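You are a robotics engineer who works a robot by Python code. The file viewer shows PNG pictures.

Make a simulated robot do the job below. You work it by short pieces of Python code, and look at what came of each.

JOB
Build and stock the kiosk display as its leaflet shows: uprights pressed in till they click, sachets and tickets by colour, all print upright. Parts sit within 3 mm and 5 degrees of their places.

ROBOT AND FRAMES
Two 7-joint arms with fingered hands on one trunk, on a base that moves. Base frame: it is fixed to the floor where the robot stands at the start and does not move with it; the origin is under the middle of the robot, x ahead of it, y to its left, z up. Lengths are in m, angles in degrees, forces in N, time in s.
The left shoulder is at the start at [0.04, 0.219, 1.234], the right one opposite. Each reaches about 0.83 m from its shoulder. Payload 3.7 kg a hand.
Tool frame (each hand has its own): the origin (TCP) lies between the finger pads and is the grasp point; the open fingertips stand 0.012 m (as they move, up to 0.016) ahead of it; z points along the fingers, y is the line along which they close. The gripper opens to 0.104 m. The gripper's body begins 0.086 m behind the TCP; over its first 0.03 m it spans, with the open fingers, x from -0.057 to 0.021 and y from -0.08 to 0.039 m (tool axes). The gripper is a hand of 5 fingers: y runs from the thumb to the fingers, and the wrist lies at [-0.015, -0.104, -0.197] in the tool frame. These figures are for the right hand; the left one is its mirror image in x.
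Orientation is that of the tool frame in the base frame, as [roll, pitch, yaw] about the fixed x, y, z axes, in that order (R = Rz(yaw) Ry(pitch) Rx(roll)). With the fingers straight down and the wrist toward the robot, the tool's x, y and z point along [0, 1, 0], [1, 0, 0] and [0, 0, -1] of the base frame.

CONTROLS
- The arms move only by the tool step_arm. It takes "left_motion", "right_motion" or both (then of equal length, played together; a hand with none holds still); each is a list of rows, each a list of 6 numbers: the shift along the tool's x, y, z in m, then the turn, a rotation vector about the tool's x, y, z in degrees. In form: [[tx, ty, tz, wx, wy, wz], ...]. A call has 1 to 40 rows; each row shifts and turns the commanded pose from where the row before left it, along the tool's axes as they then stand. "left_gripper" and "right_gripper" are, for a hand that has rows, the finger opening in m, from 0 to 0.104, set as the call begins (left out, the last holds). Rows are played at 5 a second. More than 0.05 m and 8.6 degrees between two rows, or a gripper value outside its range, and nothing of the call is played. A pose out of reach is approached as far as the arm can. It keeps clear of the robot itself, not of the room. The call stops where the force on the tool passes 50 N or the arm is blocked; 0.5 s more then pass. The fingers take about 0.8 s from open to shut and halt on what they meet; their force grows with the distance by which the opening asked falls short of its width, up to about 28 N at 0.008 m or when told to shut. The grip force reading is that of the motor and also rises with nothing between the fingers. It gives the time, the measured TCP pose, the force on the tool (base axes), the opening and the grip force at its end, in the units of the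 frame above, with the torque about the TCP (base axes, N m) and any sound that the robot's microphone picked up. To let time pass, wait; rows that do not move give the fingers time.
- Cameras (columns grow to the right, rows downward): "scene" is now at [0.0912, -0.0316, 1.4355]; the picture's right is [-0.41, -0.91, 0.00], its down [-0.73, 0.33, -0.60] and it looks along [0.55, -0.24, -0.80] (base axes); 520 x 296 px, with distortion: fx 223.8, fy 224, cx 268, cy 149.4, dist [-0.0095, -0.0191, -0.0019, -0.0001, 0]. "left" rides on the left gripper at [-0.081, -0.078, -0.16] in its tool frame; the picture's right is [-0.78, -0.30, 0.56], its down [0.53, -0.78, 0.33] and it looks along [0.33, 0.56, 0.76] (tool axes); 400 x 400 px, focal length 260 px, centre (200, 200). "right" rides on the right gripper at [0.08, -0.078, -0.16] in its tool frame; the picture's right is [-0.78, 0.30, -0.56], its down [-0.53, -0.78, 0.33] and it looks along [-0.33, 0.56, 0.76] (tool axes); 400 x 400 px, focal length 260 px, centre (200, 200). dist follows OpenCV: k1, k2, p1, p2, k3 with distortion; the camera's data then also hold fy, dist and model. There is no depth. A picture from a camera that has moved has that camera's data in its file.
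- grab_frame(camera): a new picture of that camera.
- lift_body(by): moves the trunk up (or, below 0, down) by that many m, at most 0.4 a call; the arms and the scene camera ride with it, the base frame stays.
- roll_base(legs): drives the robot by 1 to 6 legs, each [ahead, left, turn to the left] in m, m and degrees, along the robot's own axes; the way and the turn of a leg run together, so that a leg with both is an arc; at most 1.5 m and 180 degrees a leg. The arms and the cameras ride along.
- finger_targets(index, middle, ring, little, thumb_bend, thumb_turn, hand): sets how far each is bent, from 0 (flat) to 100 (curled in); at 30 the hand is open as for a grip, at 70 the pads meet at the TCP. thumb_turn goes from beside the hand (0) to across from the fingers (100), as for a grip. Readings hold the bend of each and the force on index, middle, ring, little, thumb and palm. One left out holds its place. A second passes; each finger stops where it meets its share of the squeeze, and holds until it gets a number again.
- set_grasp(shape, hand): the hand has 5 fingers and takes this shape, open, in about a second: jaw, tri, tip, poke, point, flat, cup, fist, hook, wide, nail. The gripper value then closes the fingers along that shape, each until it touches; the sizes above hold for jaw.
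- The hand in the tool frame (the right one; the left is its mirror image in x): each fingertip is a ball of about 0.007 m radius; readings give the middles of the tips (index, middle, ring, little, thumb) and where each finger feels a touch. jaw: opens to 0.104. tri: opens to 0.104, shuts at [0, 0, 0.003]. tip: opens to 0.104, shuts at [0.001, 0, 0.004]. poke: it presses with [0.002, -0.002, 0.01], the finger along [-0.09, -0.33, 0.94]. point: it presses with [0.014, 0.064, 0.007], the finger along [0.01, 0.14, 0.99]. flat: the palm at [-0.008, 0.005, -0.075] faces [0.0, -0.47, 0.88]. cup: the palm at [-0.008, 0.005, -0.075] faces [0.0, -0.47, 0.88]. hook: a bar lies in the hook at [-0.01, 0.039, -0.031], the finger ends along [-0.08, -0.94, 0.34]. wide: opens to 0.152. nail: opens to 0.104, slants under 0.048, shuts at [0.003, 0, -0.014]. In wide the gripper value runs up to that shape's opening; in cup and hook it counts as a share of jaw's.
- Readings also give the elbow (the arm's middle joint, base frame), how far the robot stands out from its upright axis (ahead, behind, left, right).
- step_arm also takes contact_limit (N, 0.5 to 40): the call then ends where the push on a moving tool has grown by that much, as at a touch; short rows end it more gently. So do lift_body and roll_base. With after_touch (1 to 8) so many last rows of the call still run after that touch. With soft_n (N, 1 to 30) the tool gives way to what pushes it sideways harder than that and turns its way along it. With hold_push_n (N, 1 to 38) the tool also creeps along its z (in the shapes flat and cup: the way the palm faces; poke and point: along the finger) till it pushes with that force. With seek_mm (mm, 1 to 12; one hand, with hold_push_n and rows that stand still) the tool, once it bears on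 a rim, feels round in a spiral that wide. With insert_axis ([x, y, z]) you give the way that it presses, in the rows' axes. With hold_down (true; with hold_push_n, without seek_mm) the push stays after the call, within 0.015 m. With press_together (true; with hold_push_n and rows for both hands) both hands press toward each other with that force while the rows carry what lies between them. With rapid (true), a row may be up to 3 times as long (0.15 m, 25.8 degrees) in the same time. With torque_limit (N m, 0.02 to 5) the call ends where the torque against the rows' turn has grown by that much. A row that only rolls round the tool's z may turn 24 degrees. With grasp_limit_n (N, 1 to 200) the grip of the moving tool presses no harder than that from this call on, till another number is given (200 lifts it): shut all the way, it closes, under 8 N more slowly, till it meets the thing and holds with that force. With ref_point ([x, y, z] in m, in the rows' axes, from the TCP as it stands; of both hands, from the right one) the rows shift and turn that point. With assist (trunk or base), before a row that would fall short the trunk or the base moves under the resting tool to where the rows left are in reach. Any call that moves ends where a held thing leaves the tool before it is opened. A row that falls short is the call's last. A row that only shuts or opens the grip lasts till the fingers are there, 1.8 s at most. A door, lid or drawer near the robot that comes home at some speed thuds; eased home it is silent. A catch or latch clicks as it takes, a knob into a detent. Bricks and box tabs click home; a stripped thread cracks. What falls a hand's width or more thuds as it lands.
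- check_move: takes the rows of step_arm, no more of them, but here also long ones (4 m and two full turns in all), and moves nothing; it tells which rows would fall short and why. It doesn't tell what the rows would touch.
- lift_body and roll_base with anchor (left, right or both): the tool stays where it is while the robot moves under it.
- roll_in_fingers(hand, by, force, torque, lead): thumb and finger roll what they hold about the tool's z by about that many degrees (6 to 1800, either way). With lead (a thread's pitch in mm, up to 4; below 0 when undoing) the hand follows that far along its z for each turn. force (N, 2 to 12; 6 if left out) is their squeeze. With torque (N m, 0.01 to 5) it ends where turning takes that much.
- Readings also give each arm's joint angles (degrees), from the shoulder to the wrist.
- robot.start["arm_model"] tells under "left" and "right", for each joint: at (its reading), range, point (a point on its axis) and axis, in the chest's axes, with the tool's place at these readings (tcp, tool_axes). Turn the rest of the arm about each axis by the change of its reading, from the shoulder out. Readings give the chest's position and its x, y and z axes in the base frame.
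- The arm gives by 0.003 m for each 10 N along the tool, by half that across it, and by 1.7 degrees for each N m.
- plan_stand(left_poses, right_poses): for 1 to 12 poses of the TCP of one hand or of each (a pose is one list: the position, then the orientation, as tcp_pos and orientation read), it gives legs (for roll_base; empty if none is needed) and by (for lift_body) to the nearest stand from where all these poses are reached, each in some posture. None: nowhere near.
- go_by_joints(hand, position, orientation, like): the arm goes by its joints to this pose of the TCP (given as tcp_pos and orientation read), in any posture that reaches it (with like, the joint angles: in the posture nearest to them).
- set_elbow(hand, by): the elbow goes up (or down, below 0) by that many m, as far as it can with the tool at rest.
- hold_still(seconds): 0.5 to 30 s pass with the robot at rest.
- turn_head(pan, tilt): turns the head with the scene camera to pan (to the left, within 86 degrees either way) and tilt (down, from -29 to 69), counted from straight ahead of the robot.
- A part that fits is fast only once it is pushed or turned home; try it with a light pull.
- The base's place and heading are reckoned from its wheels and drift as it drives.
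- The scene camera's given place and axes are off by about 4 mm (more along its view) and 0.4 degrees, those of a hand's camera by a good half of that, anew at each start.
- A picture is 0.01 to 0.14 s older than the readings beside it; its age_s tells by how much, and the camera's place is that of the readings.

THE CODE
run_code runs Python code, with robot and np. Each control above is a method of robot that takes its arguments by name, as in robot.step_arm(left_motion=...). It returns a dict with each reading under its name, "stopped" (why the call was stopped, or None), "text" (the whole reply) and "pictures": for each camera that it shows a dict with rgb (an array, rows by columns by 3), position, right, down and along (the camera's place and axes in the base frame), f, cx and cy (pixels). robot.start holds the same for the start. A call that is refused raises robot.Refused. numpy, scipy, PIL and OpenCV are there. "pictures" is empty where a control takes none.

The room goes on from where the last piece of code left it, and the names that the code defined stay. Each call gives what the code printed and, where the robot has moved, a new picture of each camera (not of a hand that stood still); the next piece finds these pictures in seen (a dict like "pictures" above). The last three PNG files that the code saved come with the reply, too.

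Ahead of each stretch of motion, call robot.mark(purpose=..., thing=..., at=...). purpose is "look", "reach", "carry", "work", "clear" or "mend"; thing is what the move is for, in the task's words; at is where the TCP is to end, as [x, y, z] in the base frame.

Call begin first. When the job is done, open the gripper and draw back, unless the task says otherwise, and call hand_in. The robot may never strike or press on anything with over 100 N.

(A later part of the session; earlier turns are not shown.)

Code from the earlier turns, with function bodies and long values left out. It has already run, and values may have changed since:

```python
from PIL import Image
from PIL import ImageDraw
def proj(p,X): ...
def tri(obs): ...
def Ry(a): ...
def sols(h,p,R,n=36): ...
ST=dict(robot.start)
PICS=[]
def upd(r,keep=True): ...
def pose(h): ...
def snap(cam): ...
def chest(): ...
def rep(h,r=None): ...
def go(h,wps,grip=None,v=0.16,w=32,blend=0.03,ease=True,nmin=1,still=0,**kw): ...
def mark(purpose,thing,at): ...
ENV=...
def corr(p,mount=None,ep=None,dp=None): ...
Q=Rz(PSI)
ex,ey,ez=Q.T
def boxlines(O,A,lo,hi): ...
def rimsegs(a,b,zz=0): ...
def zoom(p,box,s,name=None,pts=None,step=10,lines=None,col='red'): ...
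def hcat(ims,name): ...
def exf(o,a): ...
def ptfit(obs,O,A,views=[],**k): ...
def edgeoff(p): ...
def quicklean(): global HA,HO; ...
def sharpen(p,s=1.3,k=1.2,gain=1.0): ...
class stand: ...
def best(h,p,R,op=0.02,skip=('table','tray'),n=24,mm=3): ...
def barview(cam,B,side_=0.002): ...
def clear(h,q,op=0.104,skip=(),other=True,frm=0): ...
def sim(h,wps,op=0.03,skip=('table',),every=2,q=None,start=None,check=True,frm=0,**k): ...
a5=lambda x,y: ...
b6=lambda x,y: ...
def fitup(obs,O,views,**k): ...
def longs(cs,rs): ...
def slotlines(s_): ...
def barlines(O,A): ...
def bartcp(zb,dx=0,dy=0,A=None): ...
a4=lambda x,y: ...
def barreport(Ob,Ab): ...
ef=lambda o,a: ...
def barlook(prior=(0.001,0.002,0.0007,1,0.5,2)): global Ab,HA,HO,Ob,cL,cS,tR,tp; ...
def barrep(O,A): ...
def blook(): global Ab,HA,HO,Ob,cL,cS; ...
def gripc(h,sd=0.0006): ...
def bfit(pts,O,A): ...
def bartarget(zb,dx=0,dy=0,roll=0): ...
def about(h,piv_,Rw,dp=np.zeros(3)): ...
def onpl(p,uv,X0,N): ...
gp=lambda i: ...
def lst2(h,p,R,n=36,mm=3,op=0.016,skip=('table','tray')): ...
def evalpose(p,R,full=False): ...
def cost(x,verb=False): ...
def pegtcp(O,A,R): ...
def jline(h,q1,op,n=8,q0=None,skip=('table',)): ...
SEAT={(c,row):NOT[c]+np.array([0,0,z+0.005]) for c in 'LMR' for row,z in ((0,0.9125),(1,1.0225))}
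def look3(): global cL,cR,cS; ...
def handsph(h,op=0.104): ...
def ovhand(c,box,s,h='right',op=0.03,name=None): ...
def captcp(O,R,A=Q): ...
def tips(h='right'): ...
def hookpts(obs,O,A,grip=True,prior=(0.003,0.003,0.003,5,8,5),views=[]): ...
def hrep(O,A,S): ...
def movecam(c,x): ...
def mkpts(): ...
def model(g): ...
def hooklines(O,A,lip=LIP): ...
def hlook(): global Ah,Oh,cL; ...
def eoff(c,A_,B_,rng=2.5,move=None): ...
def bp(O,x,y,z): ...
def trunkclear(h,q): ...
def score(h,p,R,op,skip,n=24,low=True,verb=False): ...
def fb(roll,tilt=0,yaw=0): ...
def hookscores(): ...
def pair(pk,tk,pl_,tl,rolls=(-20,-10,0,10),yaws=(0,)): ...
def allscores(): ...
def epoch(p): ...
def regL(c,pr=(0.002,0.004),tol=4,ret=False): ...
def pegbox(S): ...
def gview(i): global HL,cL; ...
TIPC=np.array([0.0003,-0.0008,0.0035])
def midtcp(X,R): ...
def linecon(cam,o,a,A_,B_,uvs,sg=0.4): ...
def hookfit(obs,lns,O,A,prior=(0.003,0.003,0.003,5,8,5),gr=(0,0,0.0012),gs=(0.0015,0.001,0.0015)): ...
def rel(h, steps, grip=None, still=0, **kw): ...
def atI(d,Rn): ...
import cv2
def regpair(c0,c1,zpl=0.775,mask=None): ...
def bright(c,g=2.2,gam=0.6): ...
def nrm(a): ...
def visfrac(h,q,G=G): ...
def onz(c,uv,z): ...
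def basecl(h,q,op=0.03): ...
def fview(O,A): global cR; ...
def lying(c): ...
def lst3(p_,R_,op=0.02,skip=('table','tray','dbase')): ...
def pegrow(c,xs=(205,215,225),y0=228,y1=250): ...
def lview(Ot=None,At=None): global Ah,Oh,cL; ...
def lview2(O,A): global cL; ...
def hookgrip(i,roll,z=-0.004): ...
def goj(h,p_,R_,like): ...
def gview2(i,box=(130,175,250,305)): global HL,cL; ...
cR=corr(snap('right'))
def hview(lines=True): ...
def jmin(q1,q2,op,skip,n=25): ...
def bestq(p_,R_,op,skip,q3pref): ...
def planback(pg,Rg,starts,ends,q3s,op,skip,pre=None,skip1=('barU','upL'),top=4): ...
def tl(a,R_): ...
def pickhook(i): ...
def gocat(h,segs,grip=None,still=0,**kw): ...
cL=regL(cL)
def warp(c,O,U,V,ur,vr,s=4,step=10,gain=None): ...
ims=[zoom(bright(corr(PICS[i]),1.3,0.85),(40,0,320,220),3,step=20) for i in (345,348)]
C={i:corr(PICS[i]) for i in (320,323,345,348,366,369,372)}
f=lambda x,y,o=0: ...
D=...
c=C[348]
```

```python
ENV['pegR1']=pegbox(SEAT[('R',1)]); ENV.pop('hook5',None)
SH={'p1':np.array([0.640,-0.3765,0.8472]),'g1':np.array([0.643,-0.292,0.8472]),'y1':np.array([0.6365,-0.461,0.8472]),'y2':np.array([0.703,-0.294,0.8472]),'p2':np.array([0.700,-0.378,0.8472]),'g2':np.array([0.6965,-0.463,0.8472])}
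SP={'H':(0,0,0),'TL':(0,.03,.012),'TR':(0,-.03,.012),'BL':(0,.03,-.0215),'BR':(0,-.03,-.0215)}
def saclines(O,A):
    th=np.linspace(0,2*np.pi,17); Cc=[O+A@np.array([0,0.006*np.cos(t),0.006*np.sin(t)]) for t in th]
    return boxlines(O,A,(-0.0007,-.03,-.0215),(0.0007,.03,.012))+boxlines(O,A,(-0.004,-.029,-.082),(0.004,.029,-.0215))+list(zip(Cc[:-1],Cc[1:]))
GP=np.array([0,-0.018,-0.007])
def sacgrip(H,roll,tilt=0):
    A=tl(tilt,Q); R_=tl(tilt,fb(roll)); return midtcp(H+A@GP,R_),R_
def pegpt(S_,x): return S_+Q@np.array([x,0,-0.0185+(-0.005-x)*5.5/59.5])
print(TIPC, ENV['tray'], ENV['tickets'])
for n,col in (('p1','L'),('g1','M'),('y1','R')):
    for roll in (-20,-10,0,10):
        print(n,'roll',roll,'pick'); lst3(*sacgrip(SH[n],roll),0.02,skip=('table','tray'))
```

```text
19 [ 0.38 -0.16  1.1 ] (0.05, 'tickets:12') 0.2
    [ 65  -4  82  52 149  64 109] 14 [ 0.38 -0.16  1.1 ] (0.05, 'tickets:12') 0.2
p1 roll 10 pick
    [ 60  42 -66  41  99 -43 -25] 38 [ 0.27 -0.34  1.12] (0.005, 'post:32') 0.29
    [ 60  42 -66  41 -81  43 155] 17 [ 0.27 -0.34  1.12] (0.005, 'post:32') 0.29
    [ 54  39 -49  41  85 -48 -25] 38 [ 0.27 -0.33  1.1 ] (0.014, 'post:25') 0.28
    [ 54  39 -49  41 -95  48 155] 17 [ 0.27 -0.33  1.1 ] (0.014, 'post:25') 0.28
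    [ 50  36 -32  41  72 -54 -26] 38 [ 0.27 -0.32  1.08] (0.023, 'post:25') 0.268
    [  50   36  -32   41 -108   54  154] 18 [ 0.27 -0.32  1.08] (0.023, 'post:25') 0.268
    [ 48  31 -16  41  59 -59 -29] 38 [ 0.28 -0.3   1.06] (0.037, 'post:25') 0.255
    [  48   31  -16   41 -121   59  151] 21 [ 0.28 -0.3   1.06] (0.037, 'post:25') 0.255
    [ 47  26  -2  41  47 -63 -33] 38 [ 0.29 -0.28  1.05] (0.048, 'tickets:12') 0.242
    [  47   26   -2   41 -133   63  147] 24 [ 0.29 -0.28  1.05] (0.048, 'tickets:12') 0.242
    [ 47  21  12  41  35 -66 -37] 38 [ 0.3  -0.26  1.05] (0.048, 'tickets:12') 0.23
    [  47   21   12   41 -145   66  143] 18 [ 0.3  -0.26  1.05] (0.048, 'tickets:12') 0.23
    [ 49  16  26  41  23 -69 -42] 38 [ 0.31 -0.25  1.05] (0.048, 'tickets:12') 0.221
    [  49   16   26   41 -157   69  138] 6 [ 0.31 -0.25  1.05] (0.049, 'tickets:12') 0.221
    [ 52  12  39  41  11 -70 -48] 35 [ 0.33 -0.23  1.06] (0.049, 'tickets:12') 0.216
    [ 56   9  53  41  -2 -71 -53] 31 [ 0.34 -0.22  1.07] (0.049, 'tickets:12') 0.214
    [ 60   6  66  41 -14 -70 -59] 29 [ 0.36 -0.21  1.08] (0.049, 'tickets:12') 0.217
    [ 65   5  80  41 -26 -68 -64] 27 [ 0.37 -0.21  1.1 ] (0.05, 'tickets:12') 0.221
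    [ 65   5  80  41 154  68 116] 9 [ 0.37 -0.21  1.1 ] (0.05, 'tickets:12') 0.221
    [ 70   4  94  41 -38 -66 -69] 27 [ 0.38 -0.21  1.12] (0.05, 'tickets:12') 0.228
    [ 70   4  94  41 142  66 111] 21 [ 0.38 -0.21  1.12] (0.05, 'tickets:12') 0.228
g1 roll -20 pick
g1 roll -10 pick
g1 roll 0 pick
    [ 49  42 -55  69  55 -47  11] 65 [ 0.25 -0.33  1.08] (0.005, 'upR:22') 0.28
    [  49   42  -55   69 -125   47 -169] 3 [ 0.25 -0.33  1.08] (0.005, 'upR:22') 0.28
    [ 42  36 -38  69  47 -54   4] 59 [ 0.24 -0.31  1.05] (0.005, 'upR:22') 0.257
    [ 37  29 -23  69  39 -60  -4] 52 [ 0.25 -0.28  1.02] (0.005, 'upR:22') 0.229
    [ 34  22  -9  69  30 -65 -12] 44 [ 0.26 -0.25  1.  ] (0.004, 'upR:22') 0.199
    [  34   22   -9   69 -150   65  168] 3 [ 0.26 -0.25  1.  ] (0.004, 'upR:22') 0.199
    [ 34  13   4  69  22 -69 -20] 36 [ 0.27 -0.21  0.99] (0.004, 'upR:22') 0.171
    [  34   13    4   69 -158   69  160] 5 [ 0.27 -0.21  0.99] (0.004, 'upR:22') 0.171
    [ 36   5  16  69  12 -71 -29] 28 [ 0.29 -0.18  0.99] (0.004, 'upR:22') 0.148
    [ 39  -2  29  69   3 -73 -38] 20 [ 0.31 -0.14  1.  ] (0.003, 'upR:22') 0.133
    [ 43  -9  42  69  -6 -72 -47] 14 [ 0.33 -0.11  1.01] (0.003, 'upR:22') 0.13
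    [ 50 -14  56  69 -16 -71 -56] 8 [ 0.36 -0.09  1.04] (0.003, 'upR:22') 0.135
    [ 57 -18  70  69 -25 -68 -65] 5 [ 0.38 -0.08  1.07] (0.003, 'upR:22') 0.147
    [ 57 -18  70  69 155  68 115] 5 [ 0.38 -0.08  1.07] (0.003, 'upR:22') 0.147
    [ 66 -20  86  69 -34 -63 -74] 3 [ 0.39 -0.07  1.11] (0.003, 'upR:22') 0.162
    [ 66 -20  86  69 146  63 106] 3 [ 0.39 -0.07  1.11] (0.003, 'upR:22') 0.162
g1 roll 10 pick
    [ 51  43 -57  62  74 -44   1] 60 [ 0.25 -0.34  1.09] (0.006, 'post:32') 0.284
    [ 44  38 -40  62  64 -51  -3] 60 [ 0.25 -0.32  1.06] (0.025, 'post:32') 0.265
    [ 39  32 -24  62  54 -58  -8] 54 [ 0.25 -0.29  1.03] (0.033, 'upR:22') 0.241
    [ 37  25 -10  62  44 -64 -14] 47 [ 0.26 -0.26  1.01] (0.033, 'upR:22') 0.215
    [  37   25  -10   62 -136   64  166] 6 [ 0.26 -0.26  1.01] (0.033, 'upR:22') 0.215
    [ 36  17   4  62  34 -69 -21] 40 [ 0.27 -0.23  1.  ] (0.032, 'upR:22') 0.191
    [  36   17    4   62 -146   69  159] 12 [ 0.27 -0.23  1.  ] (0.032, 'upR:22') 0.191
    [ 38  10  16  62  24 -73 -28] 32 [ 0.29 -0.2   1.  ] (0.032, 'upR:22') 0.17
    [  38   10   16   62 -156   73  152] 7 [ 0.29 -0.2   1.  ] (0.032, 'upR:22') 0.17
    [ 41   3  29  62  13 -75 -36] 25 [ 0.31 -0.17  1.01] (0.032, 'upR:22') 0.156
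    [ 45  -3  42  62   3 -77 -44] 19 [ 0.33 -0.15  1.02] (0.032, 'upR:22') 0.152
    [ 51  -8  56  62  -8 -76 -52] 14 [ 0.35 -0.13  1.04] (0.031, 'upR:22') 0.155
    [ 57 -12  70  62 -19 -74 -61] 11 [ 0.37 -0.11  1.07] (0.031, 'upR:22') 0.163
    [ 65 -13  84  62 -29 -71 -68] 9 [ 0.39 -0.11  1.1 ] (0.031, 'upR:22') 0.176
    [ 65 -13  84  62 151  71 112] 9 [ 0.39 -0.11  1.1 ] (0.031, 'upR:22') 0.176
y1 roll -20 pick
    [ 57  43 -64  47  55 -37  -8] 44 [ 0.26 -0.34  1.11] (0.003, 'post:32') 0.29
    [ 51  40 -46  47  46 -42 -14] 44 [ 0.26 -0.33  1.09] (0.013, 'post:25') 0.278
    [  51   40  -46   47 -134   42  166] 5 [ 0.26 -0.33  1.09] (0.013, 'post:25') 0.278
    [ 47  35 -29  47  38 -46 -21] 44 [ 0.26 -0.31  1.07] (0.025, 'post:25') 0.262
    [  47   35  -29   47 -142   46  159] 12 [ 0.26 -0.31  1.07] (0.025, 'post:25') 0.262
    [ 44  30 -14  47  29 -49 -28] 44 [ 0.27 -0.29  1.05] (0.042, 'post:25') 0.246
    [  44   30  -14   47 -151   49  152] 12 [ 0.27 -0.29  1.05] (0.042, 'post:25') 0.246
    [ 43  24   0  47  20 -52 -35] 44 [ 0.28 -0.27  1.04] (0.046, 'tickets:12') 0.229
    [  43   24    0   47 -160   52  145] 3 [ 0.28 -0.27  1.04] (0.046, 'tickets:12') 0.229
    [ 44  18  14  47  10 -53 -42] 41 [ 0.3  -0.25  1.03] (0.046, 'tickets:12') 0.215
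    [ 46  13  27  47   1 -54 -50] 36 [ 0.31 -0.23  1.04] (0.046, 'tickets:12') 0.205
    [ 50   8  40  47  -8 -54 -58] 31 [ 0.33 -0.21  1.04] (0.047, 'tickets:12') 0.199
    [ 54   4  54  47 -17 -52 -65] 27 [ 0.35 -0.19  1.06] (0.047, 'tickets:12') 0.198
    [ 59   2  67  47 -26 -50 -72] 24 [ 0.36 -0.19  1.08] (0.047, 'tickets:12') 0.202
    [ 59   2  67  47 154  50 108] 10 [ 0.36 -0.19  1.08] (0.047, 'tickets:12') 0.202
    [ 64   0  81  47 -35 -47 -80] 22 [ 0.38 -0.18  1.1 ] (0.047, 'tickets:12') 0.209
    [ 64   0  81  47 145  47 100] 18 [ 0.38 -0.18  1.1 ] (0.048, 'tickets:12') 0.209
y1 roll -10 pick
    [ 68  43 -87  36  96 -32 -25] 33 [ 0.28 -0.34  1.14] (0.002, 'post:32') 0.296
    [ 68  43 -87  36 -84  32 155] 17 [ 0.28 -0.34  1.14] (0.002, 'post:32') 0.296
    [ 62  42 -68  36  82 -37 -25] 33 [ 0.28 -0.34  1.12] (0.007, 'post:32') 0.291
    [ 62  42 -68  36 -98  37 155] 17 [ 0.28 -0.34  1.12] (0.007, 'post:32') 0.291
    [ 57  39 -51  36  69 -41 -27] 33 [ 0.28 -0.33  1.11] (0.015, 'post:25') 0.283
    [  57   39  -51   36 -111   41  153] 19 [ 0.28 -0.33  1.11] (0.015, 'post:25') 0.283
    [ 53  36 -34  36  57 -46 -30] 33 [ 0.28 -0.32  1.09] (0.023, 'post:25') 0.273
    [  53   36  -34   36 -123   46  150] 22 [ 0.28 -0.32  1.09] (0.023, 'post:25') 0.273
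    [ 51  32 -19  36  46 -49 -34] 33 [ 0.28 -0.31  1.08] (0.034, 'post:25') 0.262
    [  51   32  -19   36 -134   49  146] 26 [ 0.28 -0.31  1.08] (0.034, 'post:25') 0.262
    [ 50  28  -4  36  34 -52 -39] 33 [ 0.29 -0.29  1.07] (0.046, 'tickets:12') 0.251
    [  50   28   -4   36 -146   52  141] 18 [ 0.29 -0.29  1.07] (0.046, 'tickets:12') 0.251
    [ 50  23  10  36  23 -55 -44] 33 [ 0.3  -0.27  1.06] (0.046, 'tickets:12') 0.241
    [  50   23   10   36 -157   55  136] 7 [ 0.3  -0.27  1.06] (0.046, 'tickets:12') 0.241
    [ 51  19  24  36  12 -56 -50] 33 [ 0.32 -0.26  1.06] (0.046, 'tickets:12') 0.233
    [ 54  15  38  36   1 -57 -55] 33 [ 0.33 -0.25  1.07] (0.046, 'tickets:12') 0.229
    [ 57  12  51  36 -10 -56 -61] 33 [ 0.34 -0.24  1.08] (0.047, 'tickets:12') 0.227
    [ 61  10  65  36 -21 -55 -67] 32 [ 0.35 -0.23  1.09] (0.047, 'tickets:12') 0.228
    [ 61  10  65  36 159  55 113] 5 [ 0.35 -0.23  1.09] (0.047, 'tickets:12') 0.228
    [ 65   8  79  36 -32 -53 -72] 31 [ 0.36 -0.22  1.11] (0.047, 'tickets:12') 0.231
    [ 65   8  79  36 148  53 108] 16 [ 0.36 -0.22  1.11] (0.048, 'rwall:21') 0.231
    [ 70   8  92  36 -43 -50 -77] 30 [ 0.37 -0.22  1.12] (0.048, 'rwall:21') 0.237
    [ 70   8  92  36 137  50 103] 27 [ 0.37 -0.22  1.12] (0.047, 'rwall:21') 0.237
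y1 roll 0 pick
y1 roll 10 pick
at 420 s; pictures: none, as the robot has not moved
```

```python
def tab(p_,R_,op=0.02,skip=('table','tray'),q3s=(-50,-25,0,25,50)):
    C_,Rc=chest(); so=[s_ for s_ in sols('right',Rc.T@(np.array(p_)-C_),Rc.T@R_,36) if s_[0][5]<0 and abs(s_[0][1])<80 and abs(s_[0][4])<100]
    if not so: print('    none'); return
    for q3 in q3s:
        q,m,E,W_=min(so,key=lambda s_:abs(s_[0][2]-q3))
        if abs(q[2]-q3)<12: print('    ',np.round(q).astype(int),int(m),clear('right',q,op,skip,other=False),round(trunkclear('right',q),2))
for roll in (-10,0,10):
    print('p1 pick',roll); tab(*sacgrip(SH['p1'],roll),q3s=(0,25,50))
for col in 'LMR':
    for roll in ((-10,0,10) if col!='R' else (-20,-10)):
        print(col,'hang',roll); tab(*sacgrip(pegpt(SEAT[(col,0)],-0.035),roll,28),op=0.01,skip=('table','peg'+col+'0'),q3s=(-50,-25,0))
```

```text
p1 pick -10
     [ 38  19   3  60  20 -62 -28] 41 (0.048, 'tickets:12') 0.2
     [ 42   5  29  60   2 -65 -44] 28 (0.048, 'tickets:12') 0.17
     [ 48  -3  46  60 -11 -64 -56] 20 (0.049, 'tickets:12') 0.16
p1 pick 0
     [ 42  23   2  52  33 -63 -29] 45 (0.048, 'tickets:12') 0.22
     [ 45  10  28  52  12 -68 -43] 33 (0.048, 'tickets:12') 0.19
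     [ 53   1  54  52 -10 -69 -57] 23 (0.049, 'tickets:12') 0.19
p1 pick 10
     [ 47  26  -2  41  47 -63 -33] 38 (0.048, 'tickets:12') 0.24
     [ 49  16  26  41  23 -69 -42] 38 (0.048, 'tickets:12') 0.22
     [ 56   9  53  41  -2 -71 -53] 31 (0.049, 'tickets:12') 0.21
L hang -10
     [ 11  10 -48 114 -34 -69  41] 30 (0.003, 'pegL1:15') 0.05
     [ -8 -16 -25 114 -36 -48   8] 7 (0.003, 'pegL1:15') -0.07
L hang 0
     [ 16  21 -52 117 -22 -64  52] 27 (0.004, 'barL:0') 0.09
     [ -4  -5 -26 117 -20 -51  14] 18 (0.004, 'barL:0') -0.02
L hang 10
     [ 15  25 -48 117 -13 -54  55] 26 (0.004, 'barL:0') 0.11
     [  0   6 -27 117  -6 -49  21] 26 (0.004, 'barL:0') 0.04
     [ -8 -18 -10 117   3 -48 -14] 5 (0.004, 'barL:0') -0.06
M hang -10
     [ 15  26 -48 118 -24 -67  48] 25 (0.003, 'pegM1:15') 0.11
     [ -1   6 -27 118 -24 -56  20] 25 (0.003, 'pegM1:15') 0.04
     [ -8 -17 -10 118 -18 -46 -12] 5 (0.003, 'pegM1:15') -0.06
M hang 0
     [ 21  36 -53 119 -15 -59  61] 24 (0.005, 'pegM1:15') 0.14
     [ -1  10 -22 119  -8 -52  18] 24 (0.005, 'pegM1:15') 0.06
     [ -7 -23   0 119   3 -50 -28] 0 (0.005, 'pegM1:15') -0.09
M hang 10
     [ 19  41 -50 118  -7 -46  63] 25 (0.007, 'barL:0') 0.16
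     [  2  20 -24 118   5 -46  26] 25 (0.007, 'barL:0') 0.11
     [ -5 -12   0 118  17 -53 -20] 11 (0.007, 'barL:0') -0.03
R hang -20
     [ 21  36 -53 118 -25 -71  53] 26 (0.001, 'pegR1:17') 0.14
     [  3  17 -28 118 -28 -59  27] 26 (0.001, 'pegR1:17') 0.09
     [ -7 -23   1 118 -16 -41 -27] 0 (0.001, 'pegR1:17') -0.08
R hang -10
     [ 19  41 -49 119 -16 -61  56] 24 (0.002, 'pegR1:15') 0.16
     [  2  21 -23 119 -13 -54  26] 24 (0.003, 'pegR1:15') 0.11
     [ -5 -12   0 119  -2 -49 -20] 11 (0.002, 'pegR1:15') -0.03
at 420 s; pictures: none, as the robot has not moved
```

```python
ENV['sachF']=(np.array([0.628,-0.493,0.76]),np.array([0.649,-0.26,0.861])); ENV['sachB']=(np.array([0.688,-0.495,0.76]),np.array([0.709,-0.262,0.861]))
p,R=pose('right')
pg,Rg=sacgrip(SH['p1'],0); pa=pg+[0,0,0.05]
starts=[((x,y,z),tl(t,fb(r_))) for x,y,z in [(0.50,-0.13,1.055),(0.50,-0.17,1.05),(0.50,-0.21,1.04),(0.51,-0.24,1.03),(0.53,-0.27,1.02)] for t in (10,) for r_ in (-15,-5)]
b=planback(pg,Rg,starts,[(pa,Rg)],[0,12,25],0.022,('table','tray'),pre=[(p+[0,0,0.026],R),(np.array([0.52,-0.13,1.055]),tl(8,R))],skip1=('barU','pegR1'),top=10)
W=[(p+[0,0,0.026],R),(np.array([0.505,-0.135,1.055]),tl(8,R)),(np.array([0.505,-0.25,1.03]),tl(10,fb(-5))),(np.array([0.58,-0.36,0.95]),tl(4,Rg)),(pa,Rg)]
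_=sim('right',W,op=0.022,skip=('table','barU','pegR1'),v=0.15,every=2)
```

```text
0.022 (0.111, (0.022, 'sachF:12', np.float64(1.0)), 0.126, 0.058) [ 0.51 -0.24  1.03] [  24.    9.   11.  128.   17. -106.  -12.] [ 0.64  -0.395  0.894] [ 43.  26.  -2.  59.  35. -70. -24.]
0.022 (0.111, (0.022, 'sachF:12', np.float64(1.0)), 0.144, 0.058) [ 0.53 -0.27  1.02] [ 23.  14.   5. 124.  11. -98. -13.] [ 0.64  -0.395  0.894] [ 43.  26.  -2.  59.  35. -70. -24.]
0.022 (0.111, (0.022, 'sachF:12', np.float64(1.0)), 0.14, 0.058) [ 0.53 -0.27  1.02] [  25.   11.   13.  121.   19. -101.  -14.] [ 0.64  -0.395  0.894] [ 43.  26.  -2.  59.  35. -70. -24.]
0.022 (0.111, (0.022, 'sachF:12', np.float64(1.0)), 0.132, 0.085) [ 0.51 -0.24  1.03] [  22.   11.    2.  131.    8. -104.  -11.] [ 0.64  -0.395  0.894] [ 44.  19.  11.  59.  24. -73. -31.]
0.022 (0.111, (0.022, 'sachF:12', np.float64(1.0)), 0.126, 0.085) [ 0.51 -0.24  1.03] [  24.    9.   11.  128.   17. -106.  -12.] [ 0.64  -0.395  0.894] [ 44.  19.  11.  59.  24. -73. -31.]
0.022 (0.111, (0.022, 'sachF:12', np.float64(1.0)), 0.144, 0.085) [ 0.53 -0.27  1.02] [ 23.  14.   5. 124.  11. -98. -13.] [ 0.64  -0.395  0.894] [ 44.  19.  11.  59.  24. -73. -31.]
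0.022 (0.111, (0.022, 'sachF:12', np.float64(1.0)), 0.14, 0.085) [ 0.53 -0.27  1.02] [  25.   11.   13.  121.   19. -101.  -14.] [ 0.64  -0.395  0.894] [ 44.  19.  11.  59.  24. -73. -31.]
0.022 (0.111, (0.022, 'sachF:12', np.float64(1.0)), 0.121, 0.104) [ 0.5  -0.21  1.04] [  23.    9.   -2.  135.    4. -109.   -9.] [ 0.64  -0.395  0.894] [ 46.  12.  24.  59.  13. -76. -38.]
0.022 (0.111, (0.022, 'sachF:12', np.float64(1.0)), 0.114, 0.104) [ 0.5  -0.21  1.04] [  24.    6.    7.  133.   13. -110.  -10.] [ 0.64  -0.395  0.894] [ 46.  12.  24.  59.  13. -76. -38.]
0.022 (0.111, (0.022, 'sachF:12', np.float64(1.0)), 0.132, 0.104) [ 0.51 -0.24  1.03] [  22.   11.    2.  131.    8. -104.  -11.] [ 0.64  -0.395  0.894] [ 46.  12.  24.  59.  13. -76. -38.]
19 rows: every row is in reach
   [ 0.592 -0.131  1.028] [  36   -1  -21  111  -13 -107   -3] e0.000 E [ 0.3  -0.13  0.99] (0.002, 'upR:9')
   [ 0.59  -0.131  1.049] [  39   -1  -21  112  -12 -110   -4] e0.000 E [ 0.31 -0.13  1.  ] (0.016, 'upR:6')
   [ 0.54  -0.133  1.055] [  32    1  -21  126  -14 -114   -4] e0.000 E [ 0.28 -0.14  0.98] (0.029, 'upR:7')
   [ 0.505 -0.158  1.05 ] [  26    5  -15  136   -8 -112   -5] e0.000 E [ 0.25 -0.15  0.96] (0.037, 'upR:1')
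   [ 0.505 -0.214  1.038] [  23    8    3  133    9 -108  -10] e0.000 E [ 0.23 -0.17  0.95] (0.036, 'upR:1')
   [ 0.516 -0.265  1.019] [  24   10   14  123   20 -103  -15] e0.000 E [ 0.23 -0.19  0.96] (0.057, 'upR:2')
   [ 0.543 -0.306  0.989] [ 26  13  17 110  22 -97 -19] e0.000 E [ 0.23 -0.2   0.97] (0.08, 'upR:15')
   [ 0.572 -0.347  0.959] [ 30  15  18  95  24 -91 -24] e0.000 E [ 0.25 -0.22  0.98] (0.083, 'post:27')
   [ 0.607 -0.376  0.925] [ 36  17  16  78  24 -83 -28] e0.000 E [ 0.27 -0.23  1.  ] (0.054, 'sachF:0')
   [ 0.636 -0.393  0.897] [ 43  17  14  62  22 -75 -31] e0.000 E [ 0.29 -0.24  1.03] (0.026, 'sachF:0')
   [ 0.64  -0.395  0.894] [ 44  18  14  59  22 -74 -32] e0.000 E [ 0.3  -0.24  1.03] (0.022, 'sachF:12')
at 420 s; pictures: scene
```

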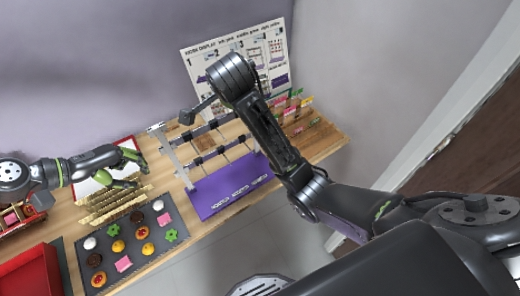

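```python
p,R=pose('right')
mark('clear','hook 6',p+[0,0,0.024])
r=go('right',[(p+[0,0.0005,0.024],R)],v=0.05,grip=0.022)
mark('reach','front pink sachet',pa)
r=go('right',W[1:],v=0.15)
def sview(n,lines=True,box=(90,150,260,330)):
    global cL
    look3(); cL=regL(cL); T=tips(); L=saclines(SH[n],Q); u=proj(cL,SH[n]).round().astype(int)
    hcat([zoom(bright(cR,1.3,0.85),box,5,step=10,lines=L,pts=T[[0,4]]),zoom(cL,(u[0]-35,u[1]-40,u[0]+35,u[1]+35),12,step=5,lines=L,pts=T[[0,4]])],'a.png')
    print(((T-SH[n])@Q*1e3)[[0,4]].round(1),ST['right_finger forces'])
sview('p1')
zoom(cL,(195,0,295,100),9,name='b.png',lines=hooklines(SEAT[('R',1)],Q@Ry(-2)))
```

```text
right t 421.9 stop: None p [0.5908, -0.1319, 1.0513] o [177.0, 20.6, 86.2] F [-0.1, 0.3, 0.3] M [0.01, -0.05, 0.0] w 0.0234 g 0.0 ff [0.0, 0.0, 0.0, 0.0, 0.0, 0.0] 
   q [39.2, -1.4, -20.7, 111.8, -12.4, -111.0, -4.0] E [0.3141, -0.1364, 1.0006]
   >> right joints allow a turn about the tool's z of: [60.0, -200.0]
right t 426.5 stop: None p [0.6391, -0.3948, 0.8941] o [-179.9, -0.1, 87.7] F [0.5, -0.2, -0.4] M [-0.01, 0.0, 0.02] w 0.0234 g 0.1 ff [0.0, 0.0, 0.0, 0.0, 0.0, 0.0] 
   q [42.5, 21.0, 7.0, 60.8, 27.7, -72.9, -27.5] E [0.2854, -0.258, 1.0282]
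   >> right joints allow a turn about the tool's z of: [100.0, -40.0]
regL n 103 [ 0.01 -1.   -0.39 -0.02 -0.02  0.06] med 0.11
[[ 17.8 -18.3  42.8]
 [-18.9 -18.1  43.5]] [0.0, 0.0, 0.0, 0.0, 0.0, 0.0]
at 427 s; pictures: scene, right, a.png, b.png
```

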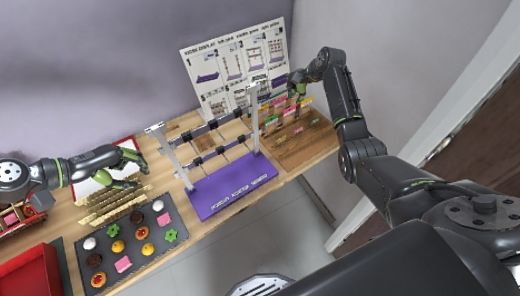

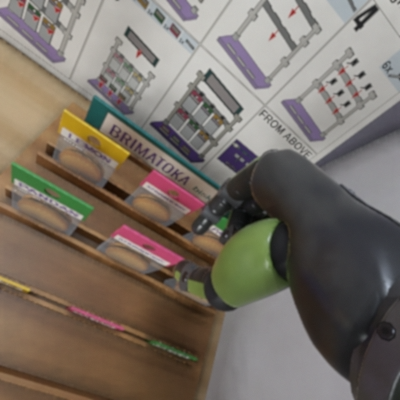

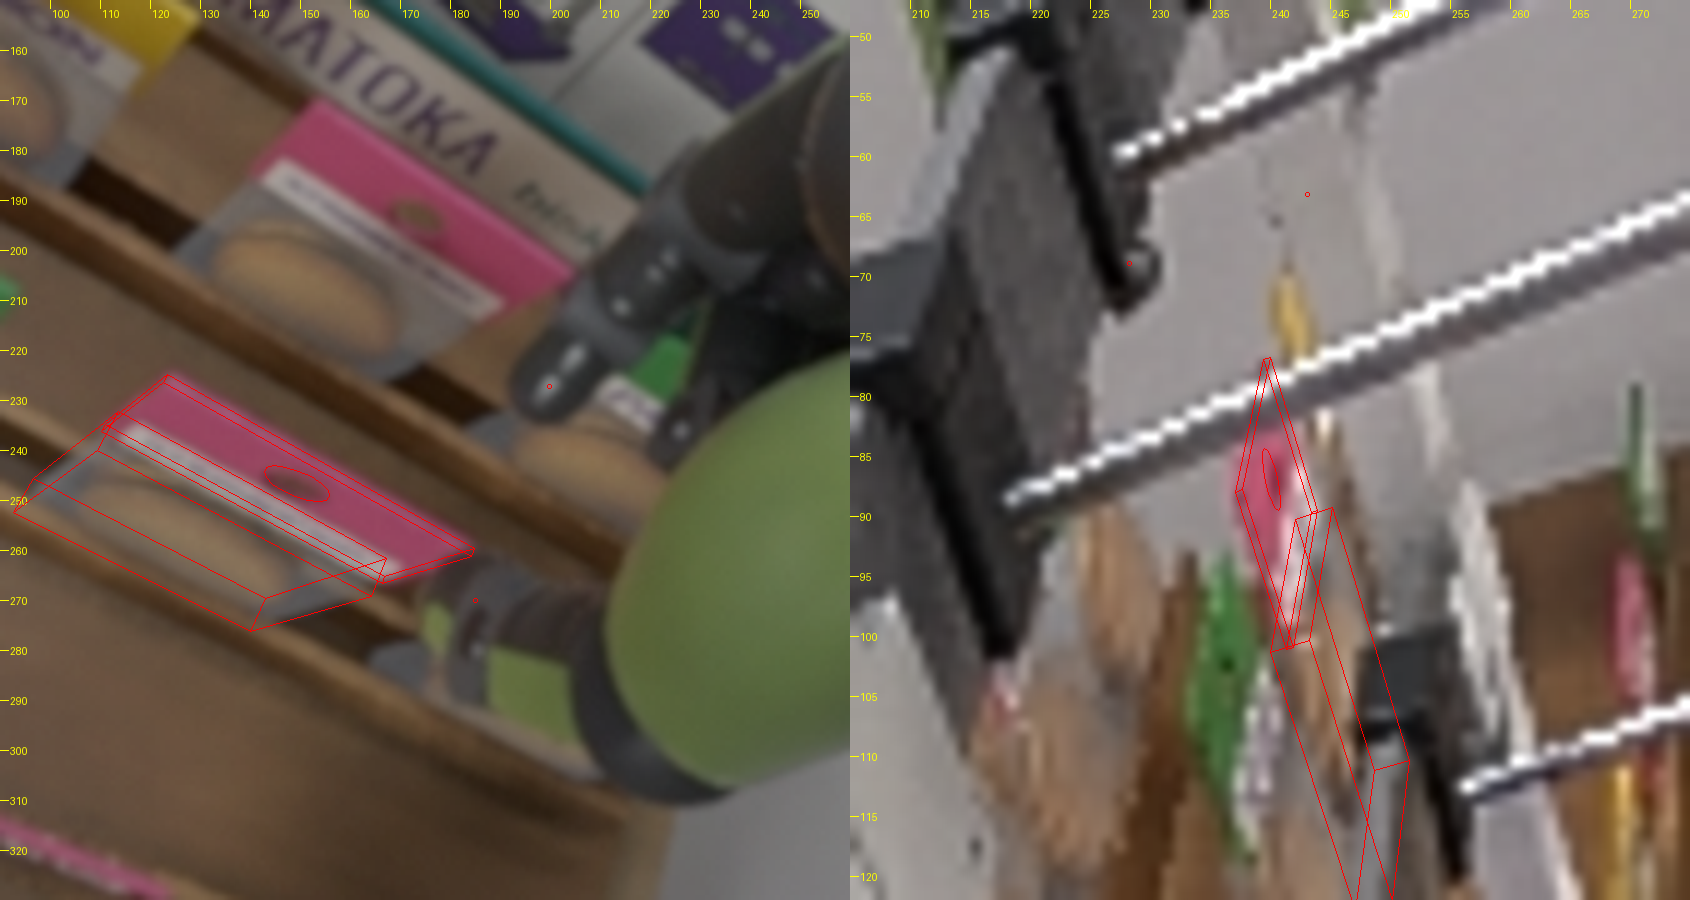

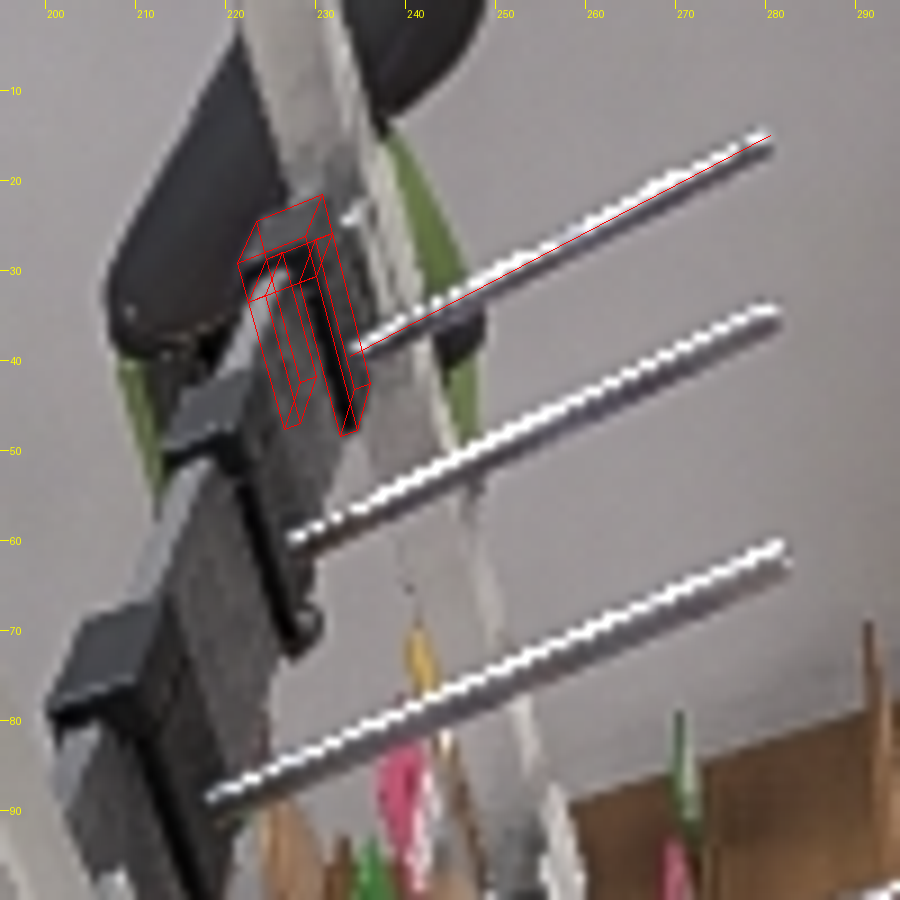

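```python
def picksac(n,off=(0,0,0),grip=0.012):
    T=tips(); m=((T[0]+T[4])/2-SH[n])@Q*1e3; d=GP*1e3+np.array(off)-m; print(m,d)
    r=rel('right',[[d[0],d[1],d[2]+22],list(d)],v=0.06,grip=grip)
    T=tips(); m=((T[0]+T[4])/2-SH[n])@Q*1e3; print(m, ST['right_finger forces'])
    if abs(m[0])<3 and abs(m[1]+18)<3.5 and -10<m[2]<-4 and max(ST['right_finger forces'])<0.5:
        r=upd(robot.step_arm(right_motion=[[0.]*6]*3,right_gripper=0.0,grasp_limit_n=7.5)); rep('right',r); print(ST['right_touch'])
    sview(n)
mark('reach','front pink sachet',pg)
picksac('p1')
```

```text
[ -0.5532 -18.2139  43.1508] [  0.5532   0.2139 -50.1508]
right t 428.2 stop: None p [0.64, -0.3946, 0.8443] o [-179.8, -0.1, 87.7] F [0.3, 0.5, 0.3] M [0.0, 0.03, 0.02] w 0.0103 g 0.1 ff [0.0, 0.0, 0.1, 0.0, 0.1, 0.0] 
   q [41.1, 20.0, 7.0, 53.8, 28.4, -65.1, -30.9] E [0.282, -0.2539, 1.0214]
   >> right joints allow a turn about the tool's z of: [100.0, -30.0]
[ -0.0177 -18.1792  -6.4477] [0.0, 0.0, 0.1, 0.0, 0.1, 0.0]
right t 429.5 stop: None p [0.6401, -0.3949, 0.8447] o [-179.9, -0.1, 87.5] F [0.1, -0.5, 0.2] M [-0.04, 0.03, -0.01] w 0.0 g 7.6 ff [7.8, 0.0, 0.0, 0.0, 7.7, 0.0] 
   q [41.1, 20.0, 7.0, 53.9, 28.4, -65.1, -30.8] E [0.282, -0.2539, 1.0214]
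   >> right joints allow a turn about the tool's z of: [100.0, -30.0]
[[0.0014, 0.0012, 0.0043], None, None, None, [-0.0001, 0.0001, 0.0027]]
regL n 103 [ 0.06 -0.99 -0.42 -0.02 -0.01  0.04] med 0.12
[[  6.3 -16.5  -7.8]
 [ -4.9 -18.9  -4.3]] [7.8, 0.0, 0.0, 0.0, 7.7, 0.0]
at 430 s; pictures: scene, right, a.png
```

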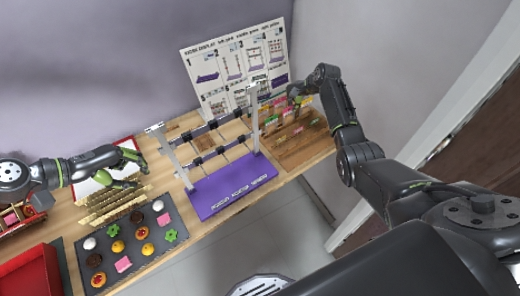

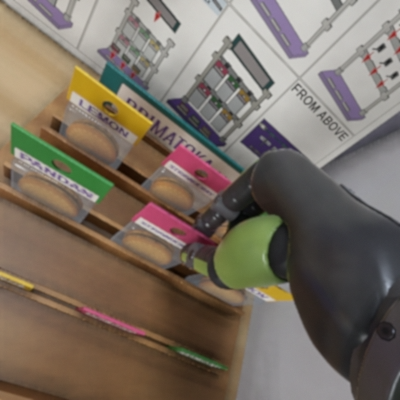

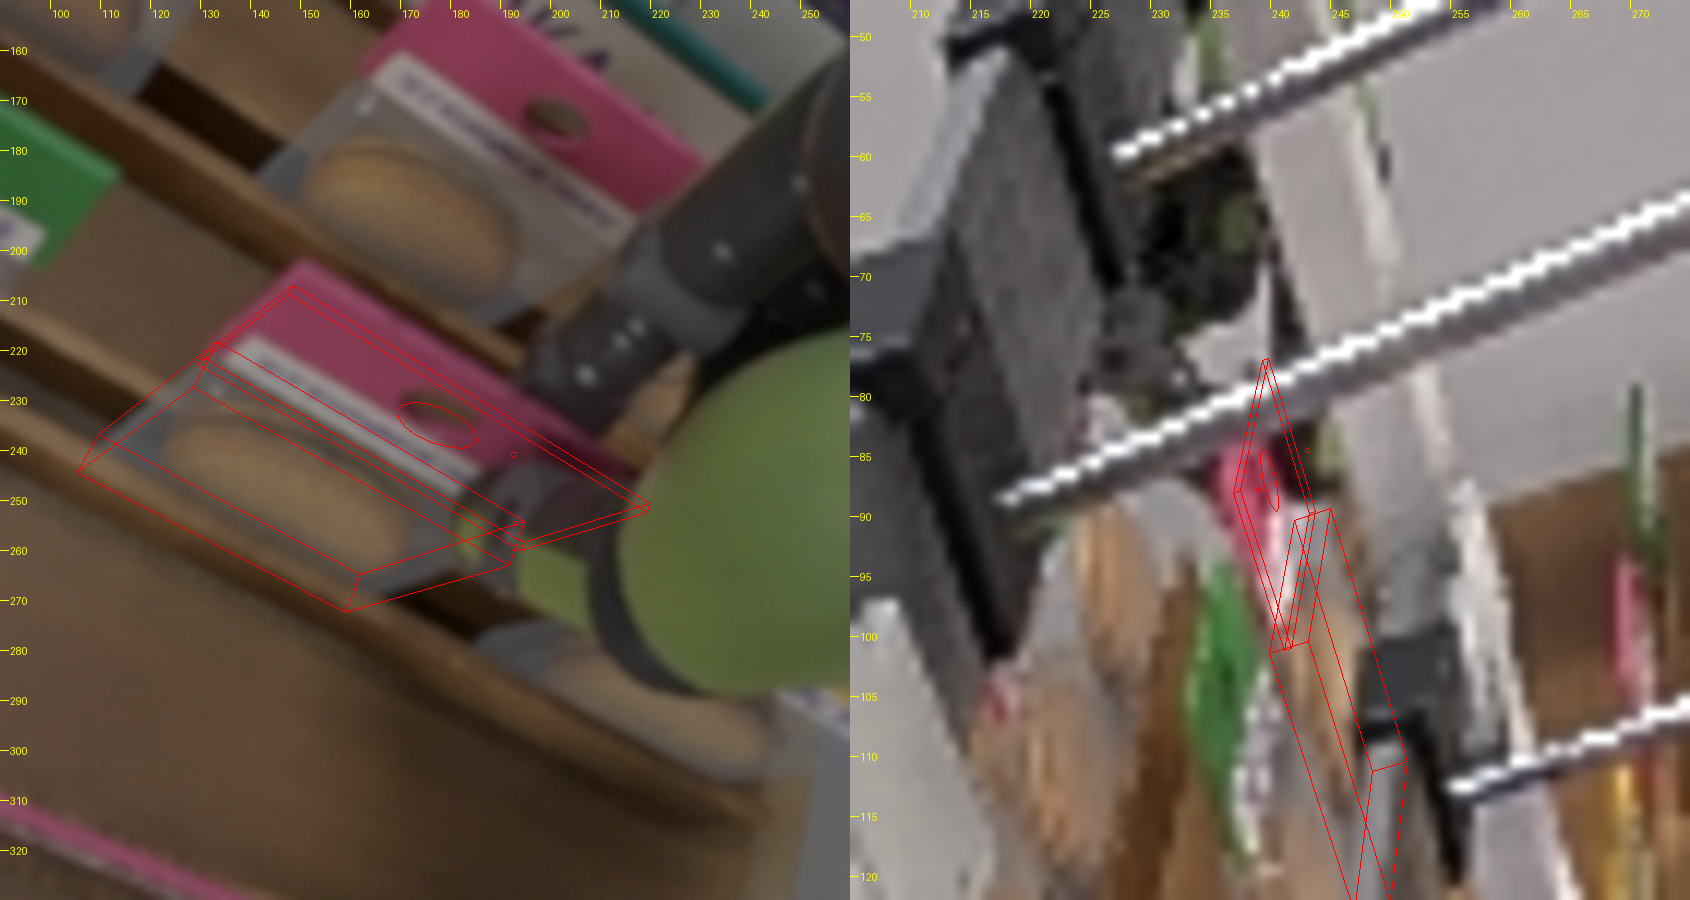

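```python
p,R=pose('right')
mark('carry','front pink sachet',p+[0,0,0.048])
r=go('right',[(p+[0.001,0,0.048],R)],v=0.06)
print(ST['right_touch'],ST['right_fingertips'][0],ST['right_fingertips'][4])
look3(); cL=regL(cL); p2,R2=pose('right'); O=SH['p1']+p2-p; L=saclines(O,Q); u=proj(cL,O).round().astype(int)
hcat([zoom(bright(cR,1.3,0.85),(90,170,240,300),7,step=10,lines=L),zoom(cL,(u[0]-35,u[1]-30,u[0]+35,u[1]+45),12,step=5,lines=L)],'a.png')
```

```text
right t 431.4 stop: None p [0.6401, -0.3929, 0.8919] o [-179.9, -0.2, 87.7] F [-0.7, -0.5, -0.6] M [0.02, 0.0, -0.01] w 0.0 g 7.3 ff [7.5, 0.1, 0.0, 0.1, 7.5, 0.0] 
   q [42.4, 21.0, 6.6, 60.8, 27.8, -72.7, -27.1] E [0.2833, -0.2612, 1.0305]
   >> right joints allow a turn about the tool's z of: [110.0, -40.0]
[[0.0018, 0.0024, 0.0036], None, None, None, [0.0011, -0.0001, 0.004]] [0.0031, 0.006, 0.0044] [-0.0004, -0.0043, 0.0025]
regL n 102 [ 0.07 -0.96 -0.46 -0.04 -0.01  0.04] med 0.17
at 431 s; pictures: scene, right, a.png
```

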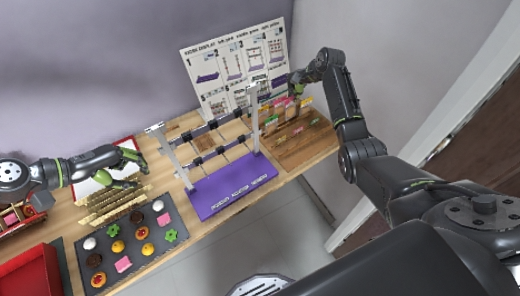

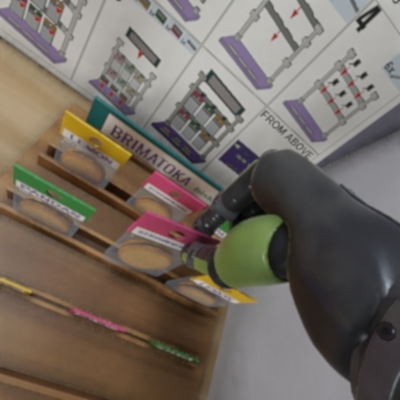

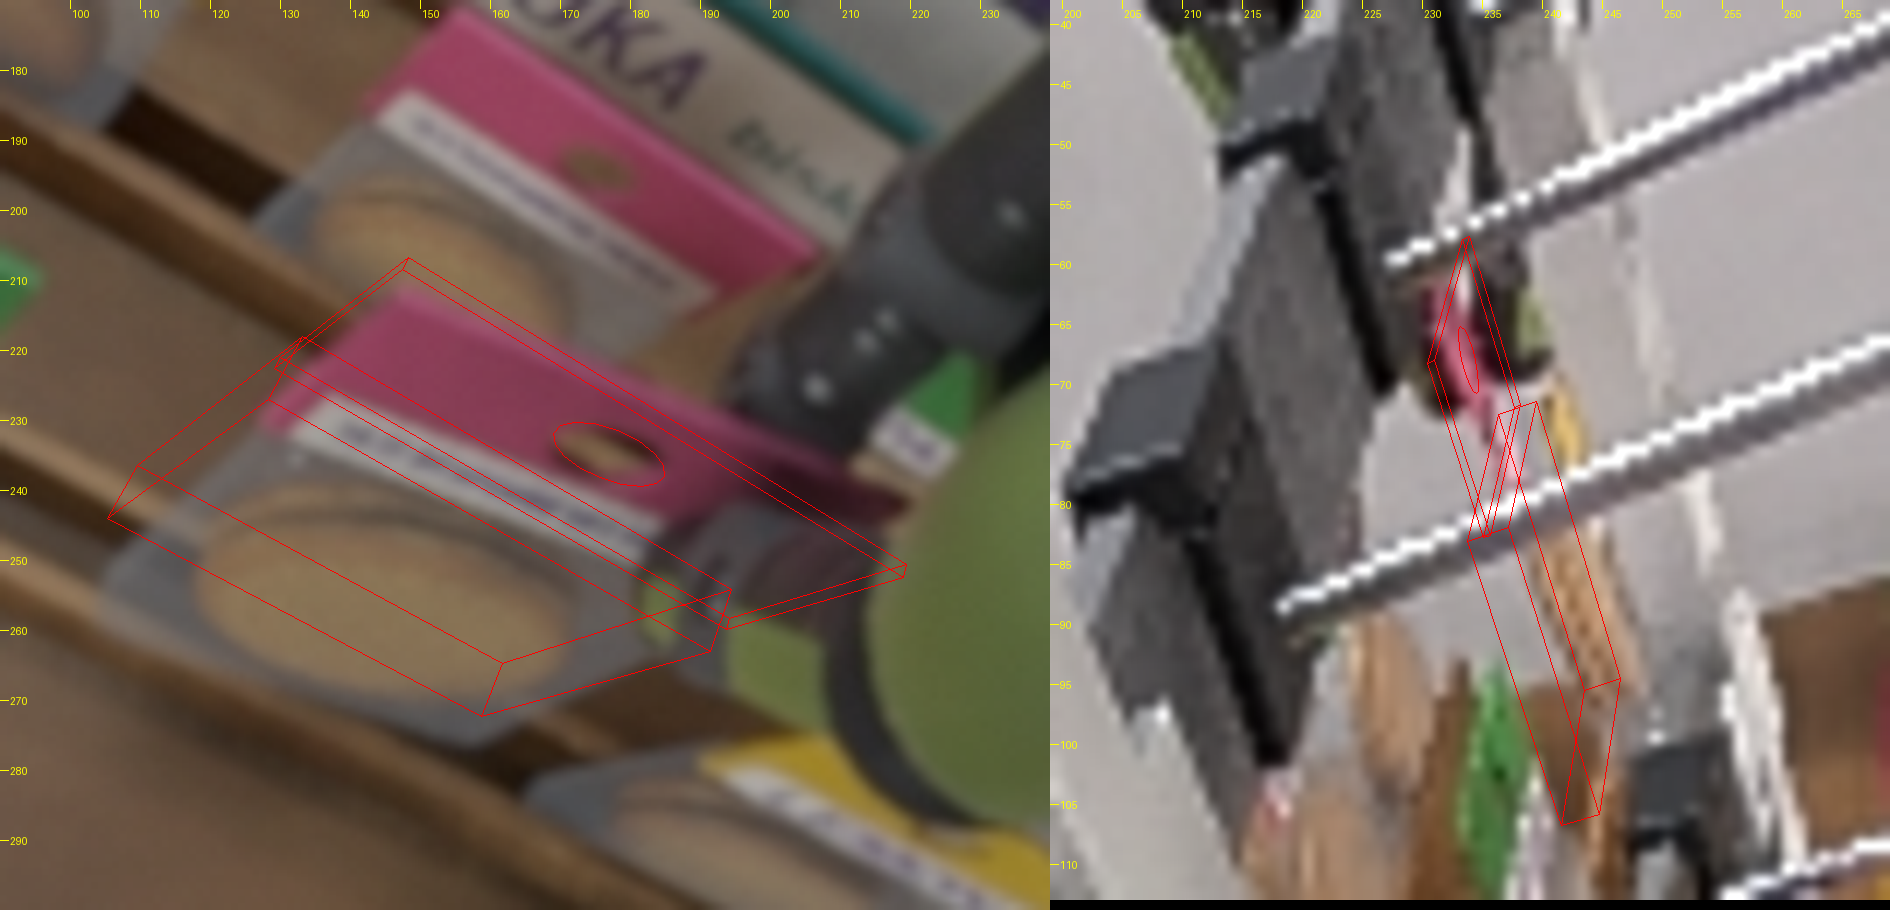

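```python
c0=cR; r=upd(robot.hold_still(seconds=2)); cR=corr(snap('right')); print(ST['right_fingertips'][0],ST['right_fingertips'][4])
hcat([zoom(bright(c,1.5,0.8),(95,200,230,285),7,step=10) for c in (c0,cR)],'a.png')
```

```text
[0.0031, 0.006, 0.0044] [0.0013, -0.0061, 0.0023]
at 433 s; pictures: scene, a.png
```

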